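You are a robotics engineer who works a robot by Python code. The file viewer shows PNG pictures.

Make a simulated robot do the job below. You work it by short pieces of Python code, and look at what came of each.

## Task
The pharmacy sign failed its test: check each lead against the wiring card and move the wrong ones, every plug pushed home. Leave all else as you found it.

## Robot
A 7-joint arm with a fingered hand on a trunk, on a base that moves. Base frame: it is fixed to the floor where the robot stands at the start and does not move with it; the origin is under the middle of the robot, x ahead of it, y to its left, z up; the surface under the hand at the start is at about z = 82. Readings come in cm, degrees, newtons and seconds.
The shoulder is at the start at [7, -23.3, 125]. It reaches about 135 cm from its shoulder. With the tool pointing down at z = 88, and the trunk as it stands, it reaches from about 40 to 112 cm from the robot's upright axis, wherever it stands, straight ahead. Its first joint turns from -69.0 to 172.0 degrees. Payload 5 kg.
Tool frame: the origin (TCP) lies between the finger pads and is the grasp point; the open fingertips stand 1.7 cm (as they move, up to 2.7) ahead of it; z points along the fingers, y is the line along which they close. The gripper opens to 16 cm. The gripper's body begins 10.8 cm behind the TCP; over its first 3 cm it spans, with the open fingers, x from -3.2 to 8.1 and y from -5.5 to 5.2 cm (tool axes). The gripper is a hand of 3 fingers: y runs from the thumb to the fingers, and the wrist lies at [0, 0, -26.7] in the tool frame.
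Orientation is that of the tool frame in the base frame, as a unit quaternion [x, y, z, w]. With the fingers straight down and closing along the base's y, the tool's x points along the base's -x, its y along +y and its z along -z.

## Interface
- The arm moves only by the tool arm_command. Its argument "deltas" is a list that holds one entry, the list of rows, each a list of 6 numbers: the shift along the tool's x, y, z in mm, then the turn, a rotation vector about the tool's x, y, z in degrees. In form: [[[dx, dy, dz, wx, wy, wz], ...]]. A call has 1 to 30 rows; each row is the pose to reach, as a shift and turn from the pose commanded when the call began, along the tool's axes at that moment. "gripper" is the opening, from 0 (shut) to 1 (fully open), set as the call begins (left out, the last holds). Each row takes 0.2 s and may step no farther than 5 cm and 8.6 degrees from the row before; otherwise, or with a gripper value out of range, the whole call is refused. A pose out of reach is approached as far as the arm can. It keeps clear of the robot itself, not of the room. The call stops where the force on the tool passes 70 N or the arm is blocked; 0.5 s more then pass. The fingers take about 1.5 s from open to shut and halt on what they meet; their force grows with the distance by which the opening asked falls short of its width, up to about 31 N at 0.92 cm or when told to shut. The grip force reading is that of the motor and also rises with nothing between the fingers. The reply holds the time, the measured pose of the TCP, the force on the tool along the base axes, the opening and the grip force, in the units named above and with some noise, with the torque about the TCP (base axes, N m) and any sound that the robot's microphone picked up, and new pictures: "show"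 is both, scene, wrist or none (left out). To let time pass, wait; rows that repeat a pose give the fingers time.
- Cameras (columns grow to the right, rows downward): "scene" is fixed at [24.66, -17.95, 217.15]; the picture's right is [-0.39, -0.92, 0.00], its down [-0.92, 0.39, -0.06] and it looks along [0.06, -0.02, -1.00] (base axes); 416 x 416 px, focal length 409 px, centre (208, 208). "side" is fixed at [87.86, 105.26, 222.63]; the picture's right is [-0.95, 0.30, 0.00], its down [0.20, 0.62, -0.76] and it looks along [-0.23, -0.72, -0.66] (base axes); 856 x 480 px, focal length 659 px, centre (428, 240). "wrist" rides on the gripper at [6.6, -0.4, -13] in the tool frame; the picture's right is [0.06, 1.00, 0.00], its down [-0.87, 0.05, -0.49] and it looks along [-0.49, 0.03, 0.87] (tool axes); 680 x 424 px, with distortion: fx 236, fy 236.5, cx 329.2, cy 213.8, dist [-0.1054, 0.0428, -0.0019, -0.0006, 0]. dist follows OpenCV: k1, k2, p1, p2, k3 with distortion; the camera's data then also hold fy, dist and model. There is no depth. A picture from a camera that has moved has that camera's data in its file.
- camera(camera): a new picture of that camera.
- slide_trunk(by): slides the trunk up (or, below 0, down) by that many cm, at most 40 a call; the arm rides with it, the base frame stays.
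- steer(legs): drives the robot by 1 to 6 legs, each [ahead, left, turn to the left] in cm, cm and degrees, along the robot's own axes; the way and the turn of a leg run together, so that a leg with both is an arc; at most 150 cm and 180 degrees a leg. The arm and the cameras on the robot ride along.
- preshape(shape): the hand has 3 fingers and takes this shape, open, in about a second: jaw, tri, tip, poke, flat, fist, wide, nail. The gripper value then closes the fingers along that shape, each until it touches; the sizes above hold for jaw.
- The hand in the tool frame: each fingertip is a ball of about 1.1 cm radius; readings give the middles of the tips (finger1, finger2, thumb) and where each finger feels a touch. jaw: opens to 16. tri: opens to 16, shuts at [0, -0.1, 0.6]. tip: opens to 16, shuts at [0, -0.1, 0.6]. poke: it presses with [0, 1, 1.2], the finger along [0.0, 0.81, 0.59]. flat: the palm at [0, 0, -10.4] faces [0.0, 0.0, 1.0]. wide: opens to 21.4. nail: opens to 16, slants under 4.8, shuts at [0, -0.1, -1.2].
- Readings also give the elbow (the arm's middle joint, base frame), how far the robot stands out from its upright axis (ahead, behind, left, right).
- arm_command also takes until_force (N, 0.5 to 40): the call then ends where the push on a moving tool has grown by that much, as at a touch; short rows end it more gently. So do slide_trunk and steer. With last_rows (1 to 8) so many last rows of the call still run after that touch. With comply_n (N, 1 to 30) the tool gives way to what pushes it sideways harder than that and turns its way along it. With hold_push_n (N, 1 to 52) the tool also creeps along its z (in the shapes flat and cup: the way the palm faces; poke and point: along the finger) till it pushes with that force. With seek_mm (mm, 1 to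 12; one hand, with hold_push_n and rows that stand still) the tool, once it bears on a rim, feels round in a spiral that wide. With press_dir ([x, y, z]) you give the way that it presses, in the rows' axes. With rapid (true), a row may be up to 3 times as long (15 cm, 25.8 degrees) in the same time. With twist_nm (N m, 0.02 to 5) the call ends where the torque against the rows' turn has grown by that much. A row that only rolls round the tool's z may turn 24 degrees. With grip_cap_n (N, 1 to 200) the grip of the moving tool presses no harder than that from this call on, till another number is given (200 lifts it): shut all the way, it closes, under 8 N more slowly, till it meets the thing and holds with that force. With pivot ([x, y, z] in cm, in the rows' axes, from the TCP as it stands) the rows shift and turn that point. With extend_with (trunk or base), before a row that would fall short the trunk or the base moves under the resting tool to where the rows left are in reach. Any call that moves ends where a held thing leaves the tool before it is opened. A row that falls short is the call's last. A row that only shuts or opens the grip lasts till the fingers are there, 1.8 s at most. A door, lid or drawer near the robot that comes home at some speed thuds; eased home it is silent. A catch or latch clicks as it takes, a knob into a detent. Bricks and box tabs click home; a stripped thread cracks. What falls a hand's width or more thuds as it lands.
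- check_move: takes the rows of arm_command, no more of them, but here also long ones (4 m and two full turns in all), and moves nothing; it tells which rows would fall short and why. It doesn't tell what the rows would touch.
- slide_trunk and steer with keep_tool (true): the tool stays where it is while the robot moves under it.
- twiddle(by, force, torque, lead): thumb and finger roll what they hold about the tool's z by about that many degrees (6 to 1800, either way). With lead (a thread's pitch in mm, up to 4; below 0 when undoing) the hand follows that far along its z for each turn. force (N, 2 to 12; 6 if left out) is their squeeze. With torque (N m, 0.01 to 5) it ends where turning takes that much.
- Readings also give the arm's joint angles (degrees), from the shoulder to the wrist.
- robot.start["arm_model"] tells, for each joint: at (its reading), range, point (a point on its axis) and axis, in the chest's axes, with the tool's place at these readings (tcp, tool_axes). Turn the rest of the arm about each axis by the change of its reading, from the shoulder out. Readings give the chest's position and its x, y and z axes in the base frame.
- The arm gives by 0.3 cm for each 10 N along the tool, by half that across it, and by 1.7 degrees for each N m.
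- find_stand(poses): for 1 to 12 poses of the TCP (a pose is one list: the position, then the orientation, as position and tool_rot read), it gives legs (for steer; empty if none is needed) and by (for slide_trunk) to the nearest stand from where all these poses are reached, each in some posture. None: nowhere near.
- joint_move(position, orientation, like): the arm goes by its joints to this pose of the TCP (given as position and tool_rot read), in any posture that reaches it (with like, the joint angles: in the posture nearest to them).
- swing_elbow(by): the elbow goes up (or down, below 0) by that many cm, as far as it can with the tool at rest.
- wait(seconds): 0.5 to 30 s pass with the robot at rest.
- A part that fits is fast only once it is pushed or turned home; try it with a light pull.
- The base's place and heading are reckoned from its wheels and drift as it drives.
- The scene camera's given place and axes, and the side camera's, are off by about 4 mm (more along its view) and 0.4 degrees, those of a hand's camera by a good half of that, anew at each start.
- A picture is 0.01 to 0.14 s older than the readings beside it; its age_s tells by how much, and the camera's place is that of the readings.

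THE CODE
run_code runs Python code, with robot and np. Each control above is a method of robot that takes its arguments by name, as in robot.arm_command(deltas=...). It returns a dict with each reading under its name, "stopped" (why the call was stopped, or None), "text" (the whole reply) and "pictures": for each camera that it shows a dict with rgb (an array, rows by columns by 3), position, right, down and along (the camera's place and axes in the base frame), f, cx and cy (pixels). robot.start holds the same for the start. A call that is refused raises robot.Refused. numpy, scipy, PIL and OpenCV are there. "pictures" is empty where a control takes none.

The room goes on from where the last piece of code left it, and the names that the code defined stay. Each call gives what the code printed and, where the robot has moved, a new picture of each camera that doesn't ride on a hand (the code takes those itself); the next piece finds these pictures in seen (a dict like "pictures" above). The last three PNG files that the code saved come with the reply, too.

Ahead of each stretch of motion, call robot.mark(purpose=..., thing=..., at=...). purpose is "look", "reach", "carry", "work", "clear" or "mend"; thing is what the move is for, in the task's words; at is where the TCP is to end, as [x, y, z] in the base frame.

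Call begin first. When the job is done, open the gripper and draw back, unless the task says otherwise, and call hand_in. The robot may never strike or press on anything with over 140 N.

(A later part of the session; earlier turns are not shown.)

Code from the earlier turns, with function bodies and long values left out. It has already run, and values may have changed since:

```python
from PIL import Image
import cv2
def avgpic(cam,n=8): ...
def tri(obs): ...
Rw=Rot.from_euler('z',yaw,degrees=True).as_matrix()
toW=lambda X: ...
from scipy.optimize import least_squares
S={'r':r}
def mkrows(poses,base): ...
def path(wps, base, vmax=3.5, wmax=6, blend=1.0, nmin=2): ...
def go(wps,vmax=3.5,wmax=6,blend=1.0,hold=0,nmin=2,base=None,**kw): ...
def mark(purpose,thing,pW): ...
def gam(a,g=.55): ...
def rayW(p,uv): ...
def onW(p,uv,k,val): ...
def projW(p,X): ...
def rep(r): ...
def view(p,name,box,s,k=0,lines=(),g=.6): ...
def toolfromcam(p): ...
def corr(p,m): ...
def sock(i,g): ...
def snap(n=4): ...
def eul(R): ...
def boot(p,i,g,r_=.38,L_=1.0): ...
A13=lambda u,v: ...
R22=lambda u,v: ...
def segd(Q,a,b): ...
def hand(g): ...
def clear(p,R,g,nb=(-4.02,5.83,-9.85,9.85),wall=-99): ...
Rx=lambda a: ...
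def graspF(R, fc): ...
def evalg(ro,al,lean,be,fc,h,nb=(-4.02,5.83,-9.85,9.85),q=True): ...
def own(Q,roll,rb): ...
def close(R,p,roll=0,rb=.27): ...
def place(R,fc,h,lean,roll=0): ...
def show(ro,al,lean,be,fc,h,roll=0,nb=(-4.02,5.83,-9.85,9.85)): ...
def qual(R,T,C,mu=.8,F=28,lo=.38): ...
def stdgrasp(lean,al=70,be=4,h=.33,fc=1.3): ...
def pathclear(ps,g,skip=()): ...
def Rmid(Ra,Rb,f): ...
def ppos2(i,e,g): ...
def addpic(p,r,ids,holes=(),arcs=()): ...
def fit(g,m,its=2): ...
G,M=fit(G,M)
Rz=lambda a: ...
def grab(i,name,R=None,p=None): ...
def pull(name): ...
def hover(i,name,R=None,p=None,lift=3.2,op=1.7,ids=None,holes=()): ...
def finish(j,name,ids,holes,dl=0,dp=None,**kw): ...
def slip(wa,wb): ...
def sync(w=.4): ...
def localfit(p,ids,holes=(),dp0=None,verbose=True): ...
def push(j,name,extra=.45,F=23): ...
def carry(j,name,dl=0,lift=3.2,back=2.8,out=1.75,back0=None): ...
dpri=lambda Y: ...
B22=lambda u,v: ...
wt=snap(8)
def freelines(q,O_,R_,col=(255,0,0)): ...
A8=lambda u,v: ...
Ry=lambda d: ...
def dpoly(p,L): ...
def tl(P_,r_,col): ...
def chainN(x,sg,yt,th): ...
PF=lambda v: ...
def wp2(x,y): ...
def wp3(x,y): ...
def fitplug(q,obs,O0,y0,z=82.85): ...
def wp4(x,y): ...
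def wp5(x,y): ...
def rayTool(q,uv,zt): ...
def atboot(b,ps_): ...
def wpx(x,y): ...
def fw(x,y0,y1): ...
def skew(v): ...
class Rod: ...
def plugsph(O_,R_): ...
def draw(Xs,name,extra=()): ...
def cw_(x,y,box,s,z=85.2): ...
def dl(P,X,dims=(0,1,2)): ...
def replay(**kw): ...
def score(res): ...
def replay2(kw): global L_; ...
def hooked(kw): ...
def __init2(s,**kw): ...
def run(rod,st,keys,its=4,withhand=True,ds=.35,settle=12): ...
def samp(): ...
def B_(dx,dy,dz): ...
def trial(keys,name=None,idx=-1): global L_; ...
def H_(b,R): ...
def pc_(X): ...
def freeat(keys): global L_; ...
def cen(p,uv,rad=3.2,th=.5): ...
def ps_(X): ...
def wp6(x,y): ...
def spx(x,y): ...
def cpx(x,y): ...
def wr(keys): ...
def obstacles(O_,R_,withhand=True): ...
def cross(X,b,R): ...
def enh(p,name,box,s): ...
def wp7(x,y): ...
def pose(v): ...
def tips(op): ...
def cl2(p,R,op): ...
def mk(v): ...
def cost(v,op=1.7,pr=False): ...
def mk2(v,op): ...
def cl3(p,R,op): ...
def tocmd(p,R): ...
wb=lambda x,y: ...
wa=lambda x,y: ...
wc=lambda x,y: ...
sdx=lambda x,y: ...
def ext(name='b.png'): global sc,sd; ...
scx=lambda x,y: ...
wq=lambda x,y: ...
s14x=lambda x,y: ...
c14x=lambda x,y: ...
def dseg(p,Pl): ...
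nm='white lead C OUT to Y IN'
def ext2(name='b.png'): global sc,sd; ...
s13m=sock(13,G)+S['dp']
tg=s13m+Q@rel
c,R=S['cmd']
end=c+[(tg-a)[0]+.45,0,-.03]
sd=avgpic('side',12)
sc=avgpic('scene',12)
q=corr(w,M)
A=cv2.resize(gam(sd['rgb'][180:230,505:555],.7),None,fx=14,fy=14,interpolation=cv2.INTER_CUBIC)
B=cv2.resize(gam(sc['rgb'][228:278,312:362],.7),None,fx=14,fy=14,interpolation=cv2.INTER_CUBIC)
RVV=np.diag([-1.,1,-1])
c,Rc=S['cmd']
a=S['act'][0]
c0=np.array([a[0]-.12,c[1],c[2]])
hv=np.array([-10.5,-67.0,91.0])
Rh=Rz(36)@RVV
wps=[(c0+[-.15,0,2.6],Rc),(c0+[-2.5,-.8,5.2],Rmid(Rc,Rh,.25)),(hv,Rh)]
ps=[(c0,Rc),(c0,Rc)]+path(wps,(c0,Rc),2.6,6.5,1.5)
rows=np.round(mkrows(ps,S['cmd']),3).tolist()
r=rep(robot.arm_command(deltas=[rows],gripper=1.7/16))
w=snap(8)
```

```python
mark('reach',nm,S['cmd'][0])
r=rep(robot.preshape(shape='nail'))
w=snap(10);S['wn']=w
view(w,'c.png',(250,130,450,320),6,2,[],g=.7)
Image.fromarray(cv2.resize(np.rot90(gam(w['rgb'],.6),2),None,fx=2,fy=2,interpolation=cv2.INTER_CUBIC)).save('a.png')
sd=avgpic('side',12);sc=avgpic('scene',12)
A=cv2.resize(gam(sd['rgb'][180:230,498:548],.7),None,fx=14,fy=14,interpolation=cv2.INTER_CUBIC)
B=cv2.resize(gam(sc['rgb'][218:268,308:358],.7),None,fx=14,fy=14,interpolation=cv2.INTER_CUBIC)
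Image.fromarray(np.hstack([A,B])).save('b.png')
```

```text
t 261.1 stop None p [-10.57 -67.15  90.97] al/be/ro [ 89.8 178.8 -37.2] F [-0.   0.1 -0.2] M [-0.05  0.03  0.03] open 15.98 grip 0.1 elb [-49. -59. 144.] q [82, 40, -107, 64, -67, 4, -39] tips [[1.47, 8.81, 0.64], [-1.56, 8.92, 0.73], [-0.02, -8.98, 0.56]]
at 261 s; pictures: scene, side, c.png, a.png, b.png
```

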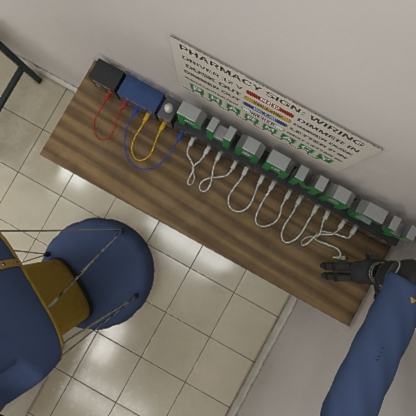

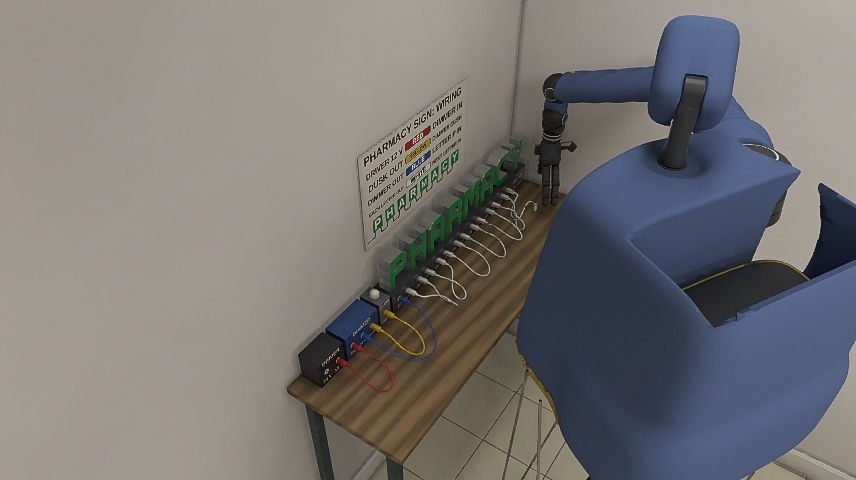

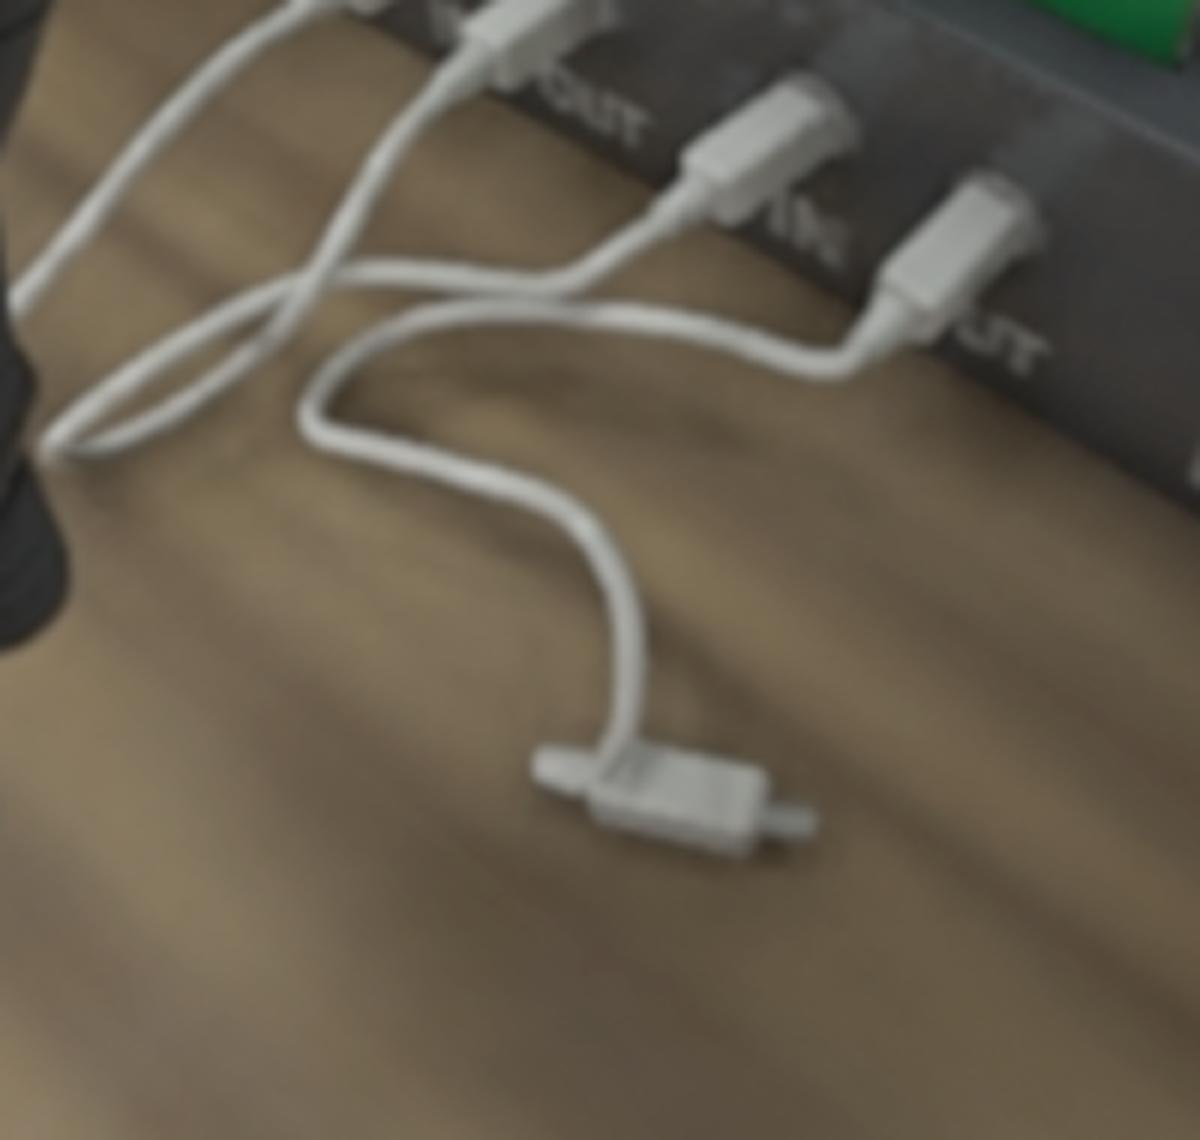

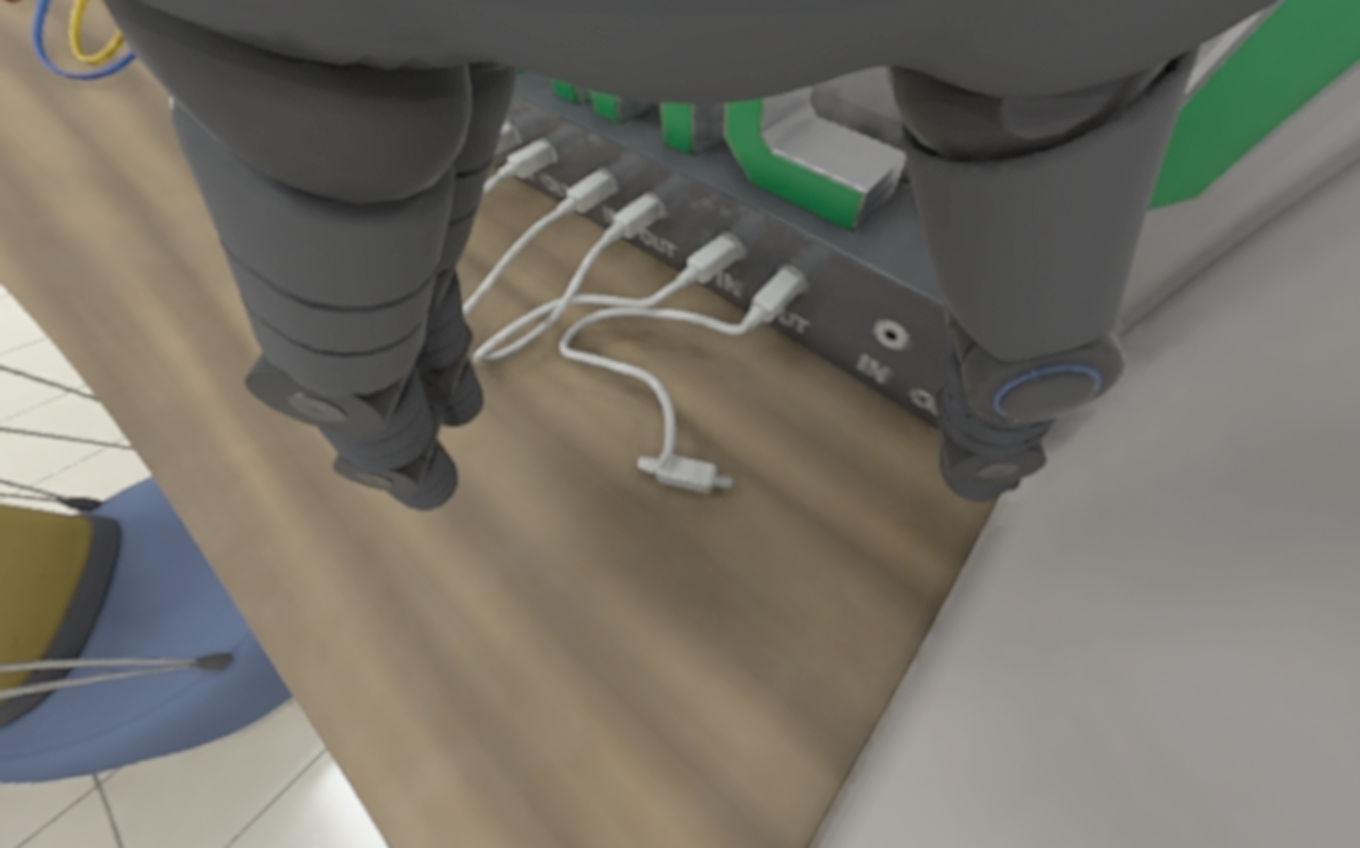

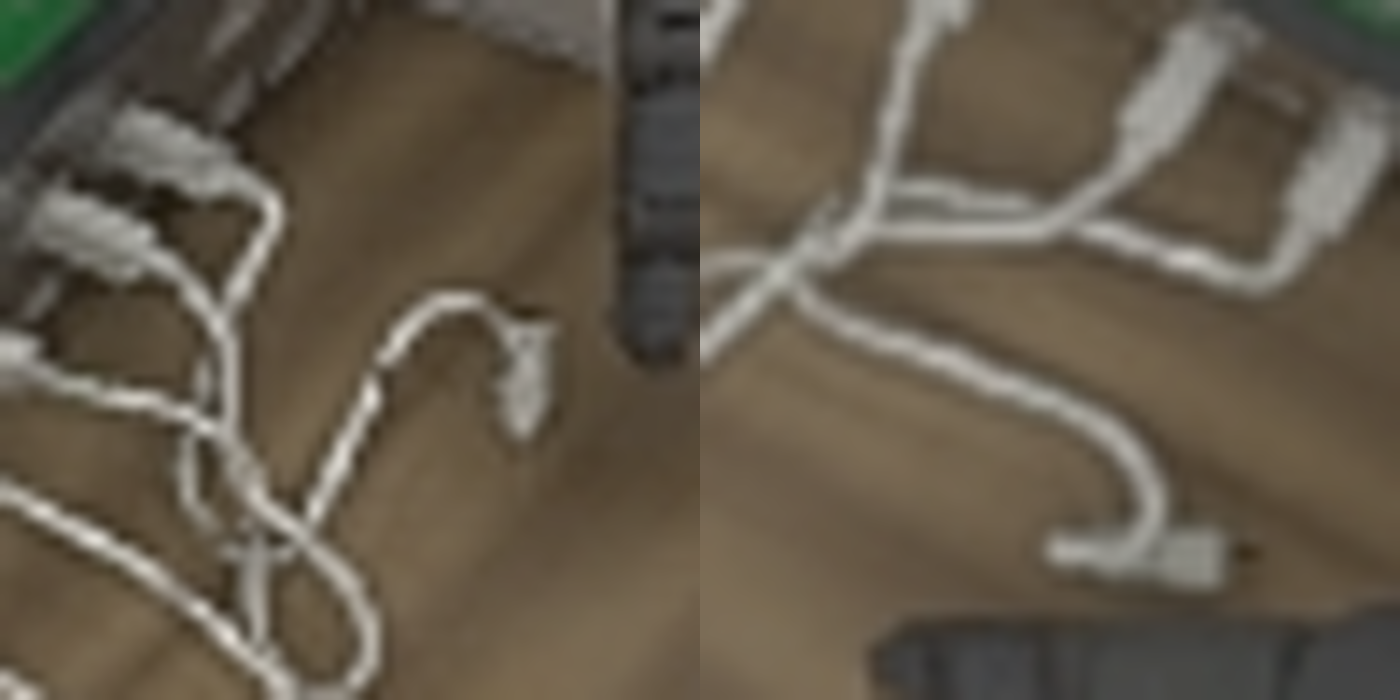

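```python
w=S['wn'];q=corr(w,M)
wq=lambda x,y:np.array([450-(x+.5)/6-.5,320-(y+.5)/6-.5])
s14x=lambda x,y:np.array([498+(x+.5)/14-.5,180+(y+.5)/14-.5])
c14x=lambda x,y:np.array([308+(x-700+.5)/14-.5,218+(y+.5)/14-.5])
s12m=sock(12,G)+S['dp']
os_=np.mean([projW(sd,s13m+[-1.7,0,0])[0]-s14x(175,152),projW(sd,s12m+[-1.7,0,0])[0]-s14x(97,237)],0)
oc_=np.mean([projW(sc,s13m+[-1.7,0,0])[0]-c14x(1335,175),projW(sc,s12m+[-1.7,0,0])[0]-c14x(1170,95)],0)
print(os_,oc_,projW(q,s13m+[-1.7,0,0]),wq(955,258))
Wp=[(880,325),(825,365),(700,330),(520,305),(400,330),(310,400),(330,438),(420,462),(540,497),(590,535),(622,600),(632,670),(622,735),(590,770),(560,765),(535,765)]
Sp=np.array([s14x(*u) for u in [(240,180),(275,205),(265,245),(235,310),(205,365),(185,450),(195,510),(235,550),(290,548),(320,500),(360,420),(385,360),(420,315),(460,298),(500,320),(522,370),(524,432)]])+os_
Cp=np.array([c14x(*u) for u in [(1300,240),(1265,285),(1200,265),(1100,228),(1000,200),(920,188),(850,205),(805,250),(795,285),(840,320),(950,360),(1050,400),(1120,445),(1155,500),(1140,540),(1100,552),(1052,550)]])+oc_
for u in Wp:
    zs=np.arange(82.1,87.5,.05);Xs=np.array([onW(q,wq(*u),2,z) for z in zs]);us=projW(sd,Xs);uc=projW(sc,Xs)
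    e=np.array([dseg(a_,Sp)**2+dseg(b_,Cp)**2 for a_,b_ in zip(us,uc)]);loc=[i for i in range(len(e)) if e[i]<=e[max(i-1,0)] and e[i]<=e[min(i+1,len(e)-1)] and e[i]<3]
    print(u,[(Xs[i].round(1).tolist(),round(float(e[i]**.5),1)) for i in loc])
print('pin',toW(tri([(q,wq(805,823)),(sc,c14x(1250,555)+oc_)])[0]).round(2),'bootend',toW(tri([(q,wq(540,765)),(sc,c14x(1058,550)+oc_),(sd,s14x(524,425)+os_)])[0]).round(2))
def fitp(q,obs,v0):
    def f(v):
        R_=Rz(v[3])@Ry(v[4])@Rx(v[5]);O_=v[:3]
        low=min((np.array([[-x,a*.6,b*.6] for x in (.3,3.1) for a in(1,-1) for b in (1,-1)])@R_.T+O_)[:,2])
        return np.r_[np.concatenate([projW(q,O_+R_@np.array(P_))[0]-uv for P_,uv in obs]),(low-82.05)*20,v[4]/6,v[5]/15]
    s=least_squares(f,v0);print('res',s.fun.round(1),s.x.round(2));return s.x[:3],Rz(s.x[3])@Ry(s.x[4])@Rx(s.x[5])
Ol,Rl=fitp(q,[((.6,0,0),wq(803,823)),((-.3,.6,.6),wq(768,768)),((-.3,-.6,.6),wq(756,830)),((-.3,-.6,-.6),wq(752,857)),((-3.1,-.6,-.6),wq(595,825)),((-3.1,-.6,.6),wq(590,798))],np.array([-8,-66,82.65,-65,0,0.]))
view(w,'c.png',(300,160,380,220),14,2,freelines(q,Ol,Rl),g=.7)
view(w,'a.png',(300,160,380,220),14,2,[],g=.9)
```

```text
[-2.44672019  0.24965287] [1.23958945 2.96752954] [[292.57889041 276.30973134]] [290.25       276.41666667]
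(880, 325) [([-1.7, -63.3, 86.4], 0.1)]
(825, 365) [([-2.8, -63.0, 86.1], 0.1)]
(700, 330) [([-3.3, -60.7, 85.8], 0.6)]
(520, 305) [([-4.0, -56.9, 84.4], 0.4)]
(400, 330) [([-5.3, -54.8, 83.4], 0.1)]
(310, 400) [([-7.5, -54.5, 83.2], 0.3), ([-8.1, -55.7, 84.7], 0.8)]
(330, 438) [([-7.8, -55.3, 82.9], 0.2)]
(420, 462) [([-7.6, -57.9, 84.2], 0.3)]
(540, 497) [([-7.4, -60.8, 85.5], 0.3)]
(590, 535) [([-7.5, -62.0, 85.6], 0.1)]
(622, 600) [([-6.7, -61.7, 82.4], 1.3), ([-8.0, -63.1, 85.5], 0.1)]
(632, 670) [([-8.6, -63.8, 84.9], 0.1)]
(622, 735) [([-9.2, -64.0, 83.8], 0.1)]
(590, 770) [([-9.7, -63.6, 82.9], 0.1)]
(560, 765) [([-9.9, -63.2, 82.8], 0.1)]
(535, 765) [([-10.2, -62.8, 82.7], 0.1)]
pin [ -8.04 -66.89  82.6 ] bootend [-10.1  -62.89  82.74]
res [-2.2 -0.  -0.3  0.7  0.3 -0.4 -0.2 -0.4  1.1  0.1  1.3  0.3 -0.2  0.   0. ] [ -8.29 -66.47  82.64 -63.36   0.     0.42]
at 261 s; pictures: c.png, a.png
```

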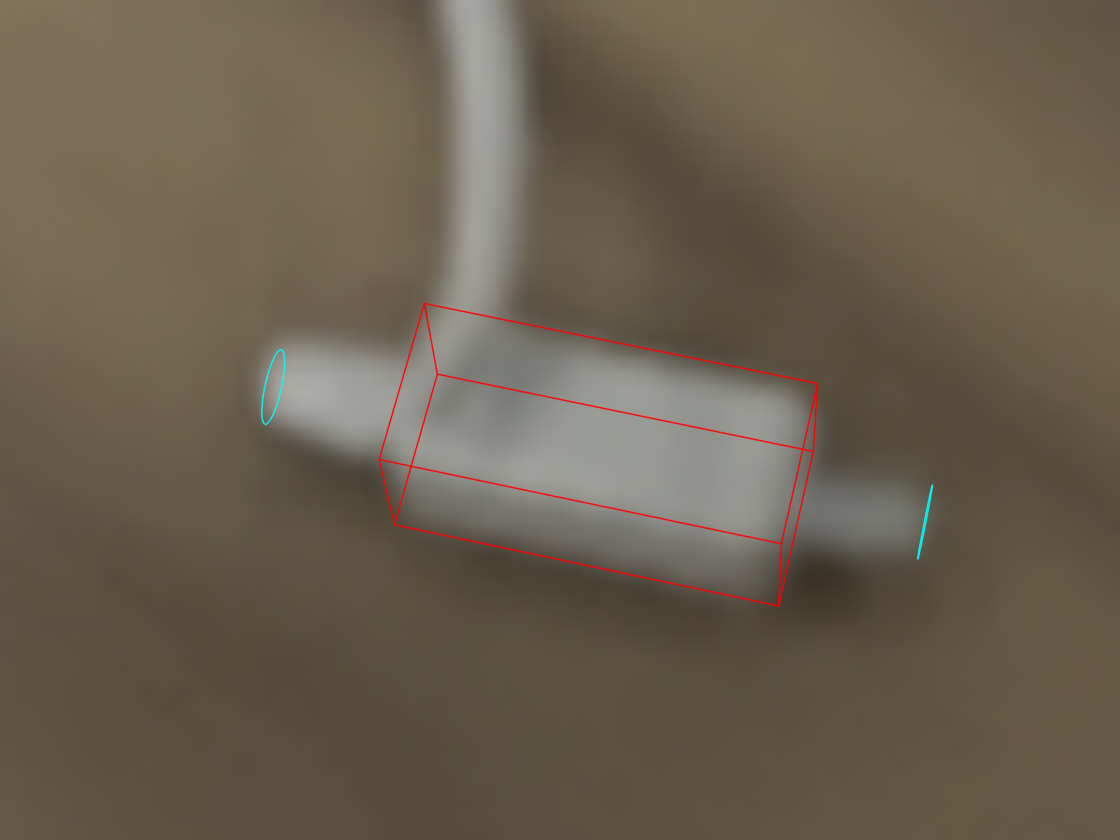

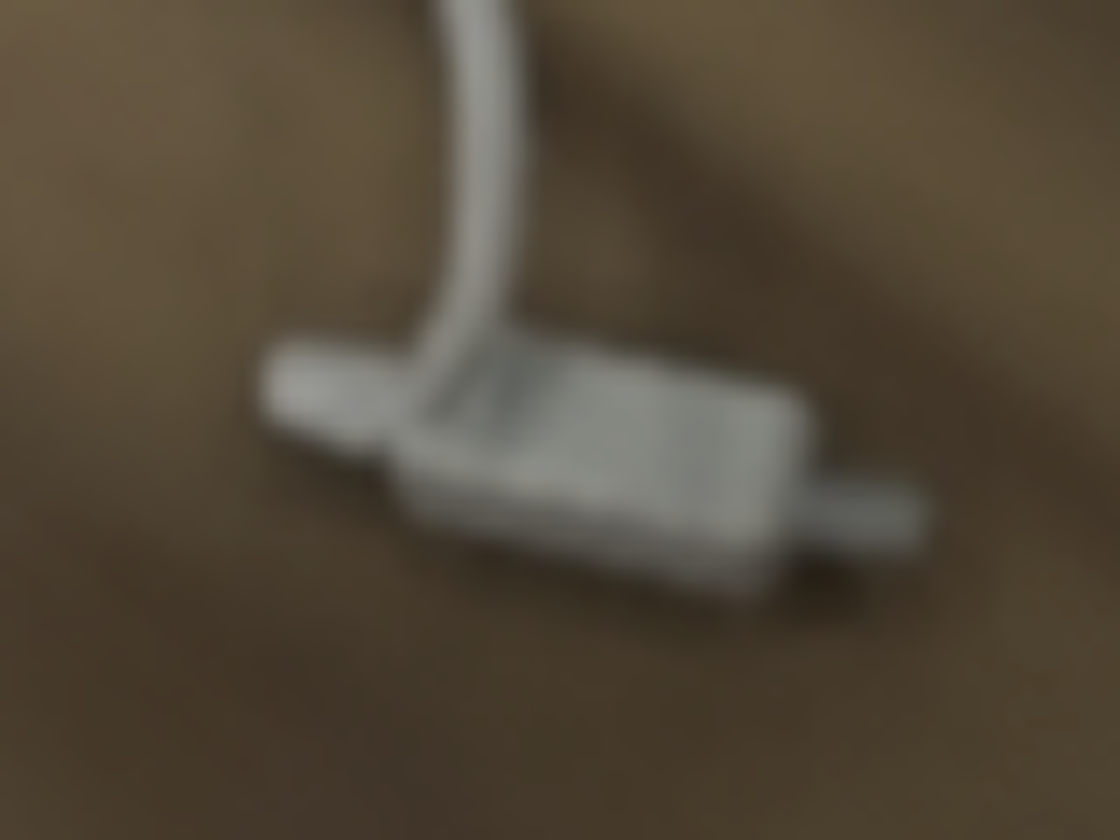

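```python
def raytool(w,uv,x):
    q=corr(w,M);o,v=rayW(q,uv);P_,R_=toolfromcam(w);a_,Ra_=toW(P_),Rw.T@R_;o=Ra_.T@(o-a_);v=Ra_.T@v;return o+v*(x-o[0])/v[0]
w=S['wn']
for n_,u,x in (('f1 dip',(375,478),2.55),('f1 pip',(312,408),2.75),('th dip',(997,470),1.2),('th pip',(1047,392),1.4)):
    print(n_,raytool(w,wc(u[0]/2,u[1]/2),x).round(2))
w=wt
for n_,u,x in (('f1 dip',(820,267),2.55),('f1 pip',(708,205),2.75),('th dip',(1048,238),1.2),('th pip',(1185,183),1.4)):
    print('nail',n_,raytool(w,np.array([520-(u[0]-629)/1.7-.5,330-u[1]/1.7-.5]),x).round(2))
LEAD=np.array([[-1.7,-63.3,86.4],[-2.8,-63,86.1],[-3.3,-60.7,85.8],[-4,-56.9,84.4],[-5.3,-54.8,83.4],[-7.5,-54.5,83.2],[-7.8,-55.3,82.9],[-7.6,-57.9,84.2],[-7.4,-60.8,85.5],[-7.5,-62,85.6],[-8,-63.1,85.5],[-8.6,-63.8,84.9],[-9.2,-64,83.8]])
Rg_=Rz(-80)@RVV;pg=np.array([-13.85,-64.45,84.7])
for n_,t in (('f1',[1.5,8.9,.6]),('f2',[-1.5,8.9,.6]),('th',[0,-9,.55])):
    P_=pg+Rg_@t;d=np.array([segd(np.array([[*P_[:2],0]]),a_*[1,1,0],b_*[1,1,0])[0] for a_,b_ in zip(LEAD[:-1],LEAD[1:])]);print(n_,P_.round(2),((P_-Ol)@Rl).round(2),d[:3].min().round(2),d[6:].min().round(2))
c,Rc=S['cmd']
wps=[(np.array([-12.3,-65.2,90.9]),Rz(-10)@RVV),(pg+[0,0,5.6],Rz(-74)@RVV),(pg+[0,0,3.4],Rg_),(pg,Rg_)]
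ps=path(wps,S['cmd'],1.9,8,1.2)
for p,R in ps:
    T=np.array([[1.5,8.9,.6],[-1.5,8.9,.6],[0,-9,.55]])@R.T+p;print(p.round(1),round(np.degrees(np.arctan2(-R[1,0],-R[0,0]))),T.round(1).tolist())
rows=np.round(mkrows(ps,S['cmd']),3).tolist();print(robot.check_move(deltas=[rows])['text'])
```

```text
f1 dip [ 2.55  8.53 -1.75]
f1 pip [ 2.75  7.14 -5.81]
th dip [ 1.2  -8.18 -1.38]
th pip [ 1.4  -6.85 -5.49]
nail f1 dip [ 2.55  4.15 -0.83]
nail f1 pip [ 2.75  5.47 -5.2 ]
nail th dip [ 1.2  -3.11 -1.01]
nail th pip [ 1.4  -5.6  -4.98]
f1 [ -5.35 -61.43  84.1 ] [-3.19  4.9   1.42] 2.15 2.1
f2 [ -4.82 -64.38  84.1 ] [-0.32  4.04  1.43] 2.45 3.42
th [-22.71 -66.01  84.15] [ -6.88 -12.68   1.6 ] 20.1 13.66
[-10.6 -66.9  91. ] 32 [[-16.7, -60.2, 90.4], [-14.1, -58.6, 90.4], [-5.8, -74.5, 90.5]]
[-10.8 -66.8  91. ] 28 [[-16.3, -59.6, 90.4], [-13.7, -58.2, 90.4], [-6.6, -74.7, 90.5]]
[-11.  -66.6  91. ] 23 [[-15.9, -59.0, 90.4], [-13.1, -57.8, 90.4], [-7.4, -74.8, 90.5]]
[-11.2 -66.3  91. ] 18 [[-15.4, -58.3, 90.4], [-12.5, -57.4, 90.4], [-8.4, -74.9, 90.4]]
[-11.4 -66.1  91. ] 12 [[-14.8, -57.7, 90.4], [-11.8, -57.1, 90.4], [-9.5, -74.9, 90.4]]
[-11.7 -65.8  91. ] 6 [[-14.1, -57.1, 90.4], [-11.1, -56.8, 90.4], [-10.8, -74.8, 90.4]]
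[-11.9 -65.6  90.9] -1 [[-13.3, -56.7, 90.3], [-10.3, -56.7, 90.3], [-12.1, -74.6, 90.4]]
[-12.2 -65.3  90.9] -8 [[-12.5, -56.3, 90.3], [-9.5, -56.7, 90.3], [-13.4, -74.2, 90.4]]
[-12.4 -65.1  90.9] -15 [[-11.5, -56.2, 90.3], [-8.6, -56.9, 90.3], [-14.8, -73.8, 90.3]]
[-12.6 -65.1  90.8] -23 [[-10.6, -56.3, 90.2], [-7.8, -57.4, 90.2], [-16.1, -73.4, 90.2]]
[-12.8 -65.   90.7] -30 [[-9.6, -56.5, 90.1], [-7.0, -58.0, 90.1], [-17.3, -72.7, 90.2]]
[-13.  -64.9  90.6] -38 [[-8.7, -56.9, 90.0], [-6.3, -58.8, 90.0], [-18.5, -72.0, 90.1]]
[-13.2 -64.8  90.6] -45 [[-7.9, -57.5, 90.0], [-5.8, -59.6, 90.0], [-19.5, -71.1, 90.0]]
[-13.3 -64.7  90.5] -53 [[-7.2, -58.1, 89.9], [-5.4, -60.5, 89.9], [-20.5, -70.2, 90.0]]
[-13.5 -64.6  90.4] -60 [[-6.6, -58.8, 89.8], [-5.1, -61.4, 89.8], [-21.3, -69.2, 89.9]]
[-13.7 -64.5  90.4] -66 [[-6.1, -59.6, 89.8], [-4.9, -62.3, 89.8], [-21.9, -68.2, 89.8]]
[-13.8 -64.5  90.2] -73 [[-5.8, -60.4, 89.6], [-4.9, -63.2, 89.6], [-22.4, -67.2, 89.6]]
[-13.8 -64.4  89. ] -78 [[-5.5, -61.1, 88.4], [-4.8, -64.0, 88.4], [-22.6, -66.4, 88.4]]
[-13.8 -64.4  87.7] -80 [[-5.4, -61.4, 87.1], [-4.8, -64.3, 87.1], [-22.7, -66.1, 87.1]]
[-13.8 -64.4  86.6] -80 [[-5.3, -61.4, 86.0], [-4.8, -64.4, 86.0], [-22.7, -66.0, 86.0]]
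[-13.8 -64.4  85.6] -80 [[-5.3, -61.4, 85.0], [-4.8, -64.4, 85.0], [-22.7, -66.0, 85.0]]
[-13.8 -64.4  84.7] -80 [[-5.3, -61.4, 84.1], [-4.8, -64.4, 84.1], [-22.7, -66.0, 84.2]]
every row is in reach
fingertips at the last pose, as now bent (base frame): [[4.7, -55.4, 84.0], [2.7, -57.7, 84.0], [-9.7, -44.6, 84.1]]
at 261 s; pictures: scene, side
```

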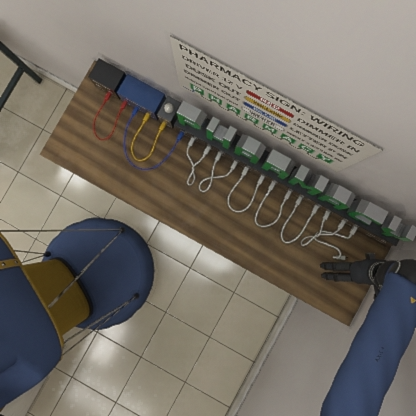

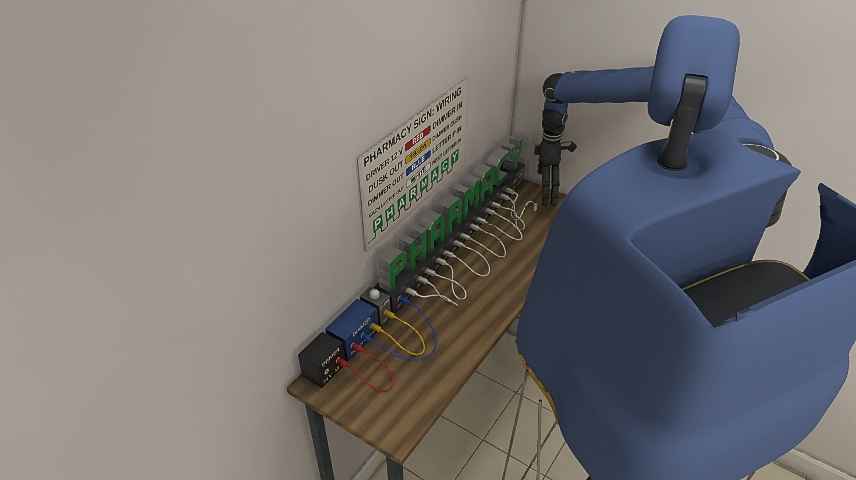

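```python
mark('reach',nm,pg)
r=rep(robot.arm_command(deltas=[rows]));S['cmd']=None if r['stopped'] else ps[-1]
w=snap(8);sync();S['wg0']=w
def full(w,name='a.png'): Image.fromarray(cv2.resize(np.rot90(gam(w['rgb'],.6),2),None,fx=2,fy=2,interpolation=cv2.INTER_CUBIC)).save(name)
def ext3(name='b.png'):
    global sd,sc
    sd=avgpic('side',10);sc=avgpic('scene',10)
    A=cv2.resize(gam(sd['rgb'][170:240,500:570],.7),None,fx=10,fy=10,interpolation=cv2.INTER_CUBIC)
    B=cv2.resize(gam(sc['rgb'][218:288,300:370],.7),None,fx=10,fy=10,interpolation=cv2.INTER_CUBIC)
    Image.fromarray(np.hstack([A,B])).save(name)
full(w);ext3()
view(w,'c.png',(310,140,480,290),7,2,freelines(corr(w,M),Ol,Rl),g=.6)
```

```text
t 265.9 stop None p [-13.83 -64.28  84.58] al/be/ro [ 89.7 139.3  39.2] F [0.3 0.8 0.1] M [ 0.01 -0.01  0.  ] open 15.99 grip 0.0 elb [-54. -59. 135.] q [68, 42, -88, 66, -72, -10, 72] tips [[1.52, 9.0, 0.58], [-1.46, 9.08, 0.58], [-0.02, -9.15, 0.5]]
   act-cmd [-0.16 -0.02 -0.1 ] [0.1 0.1 0.2]
at 266 s; pictures: scene, side, a.png, b.png, c.png
```

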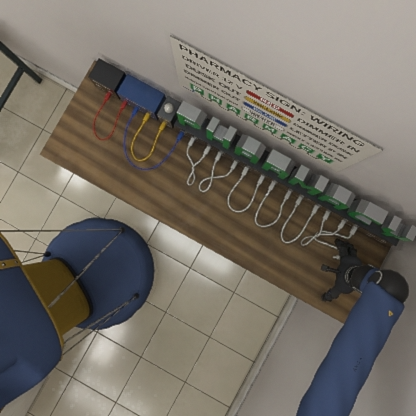

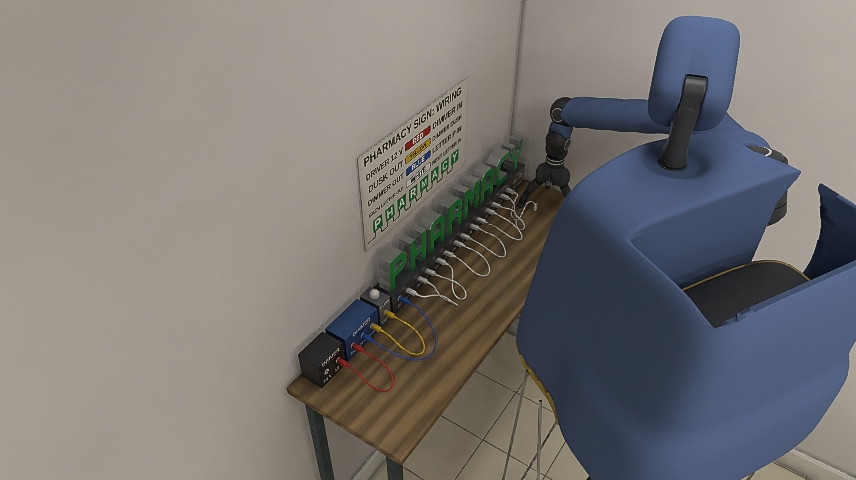

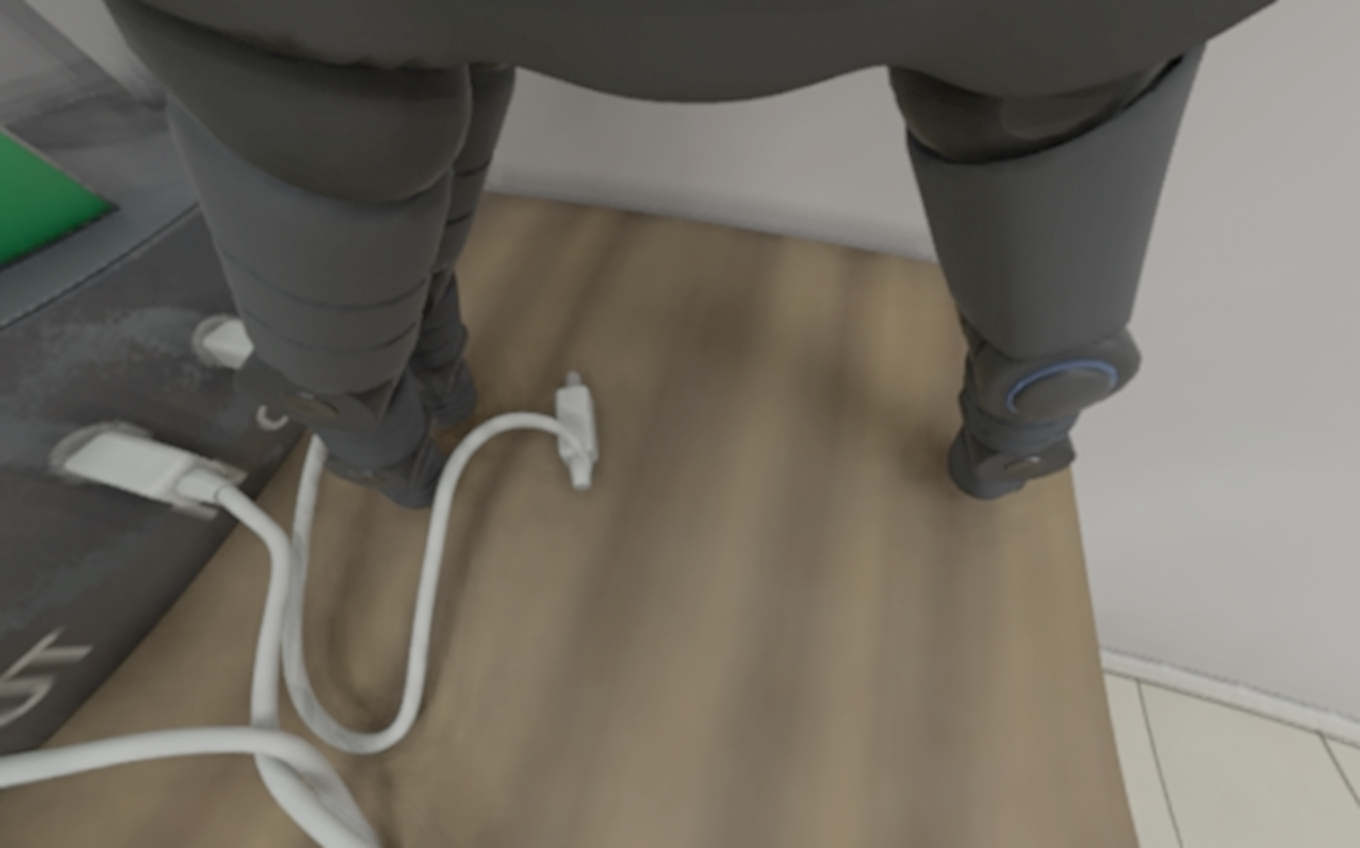

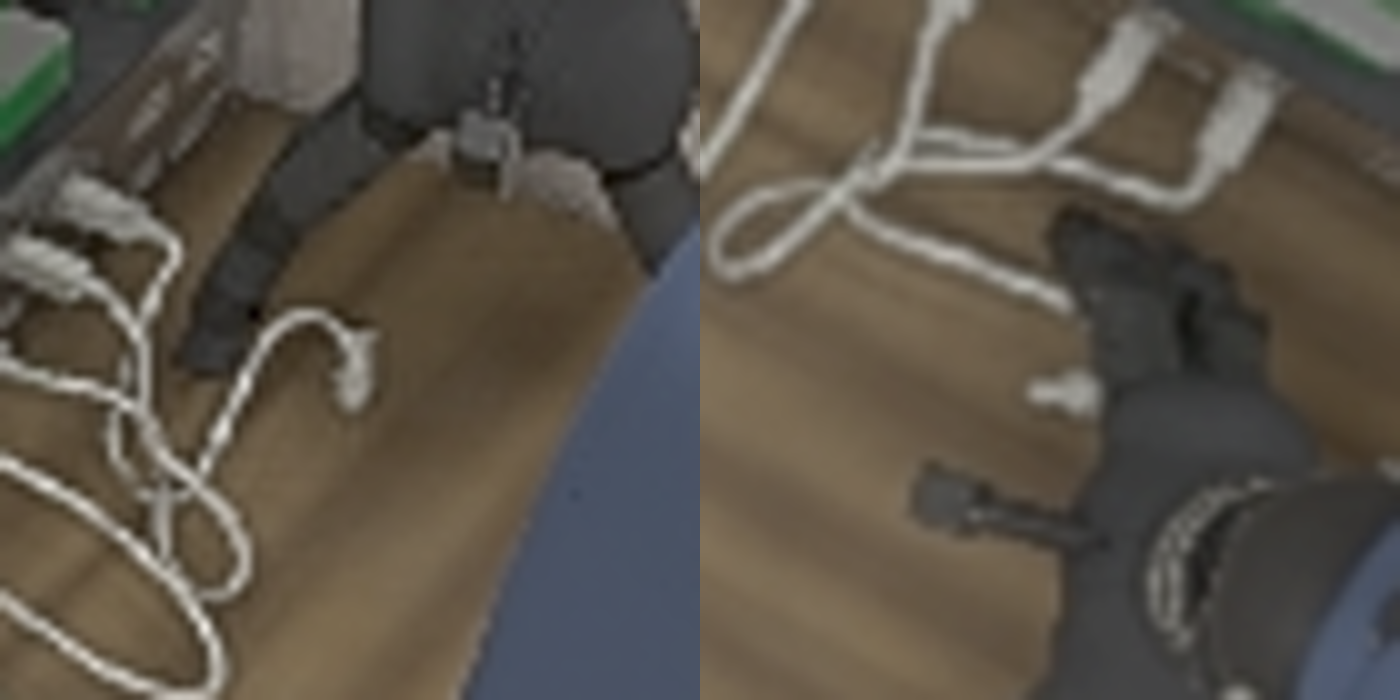

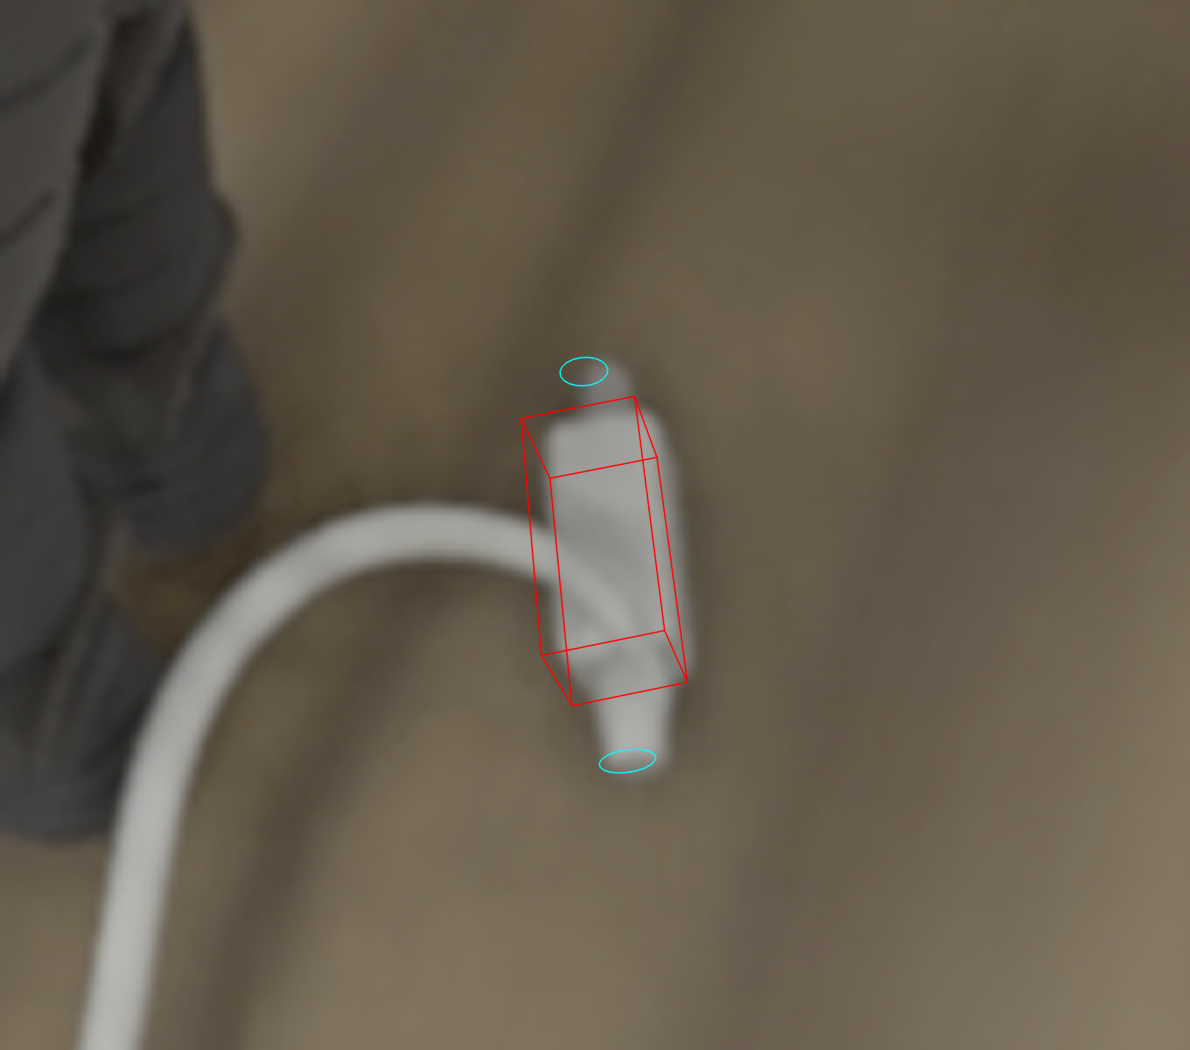

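```python
c,Rc=S['cmd']
mark('work',nm,c+[0,0,.3])
r=go([(c+[0,0,.35],Rc)],nmin=2,hold=2,gripper=8/16,grip_cap_n=5)
w=snap(8);sync();S['wg1']=w
full(w);ext3()
view(w,'c.png',(270,130,440,280),7,2,[],g=.6)
```

```text
t 267.2 stop None p [-13.94 -64.42  84.86] al/be/ro [ 89.9  75.9 -24.3] F [-0.1  0.1 -0.2] M [-0.02 -0.02 -0.03] open 9.87 grip 0.0 elb [-54. -59. 135.] q [69, 42, -89, 67, -71, -9, 73] tips [[1.47, 5.26, 0.59], [-1.46, 5.47, 0.65], [0.05, -6.44, 0.44]]
   > mean force: [-0.14, -0.18, 0.05]
   act-cmd [-0.03  0.09  0.04] [ 0.1 -0.   0.2]
at 268 s; pictures: scene, side, a.png, b.png, c.png
```

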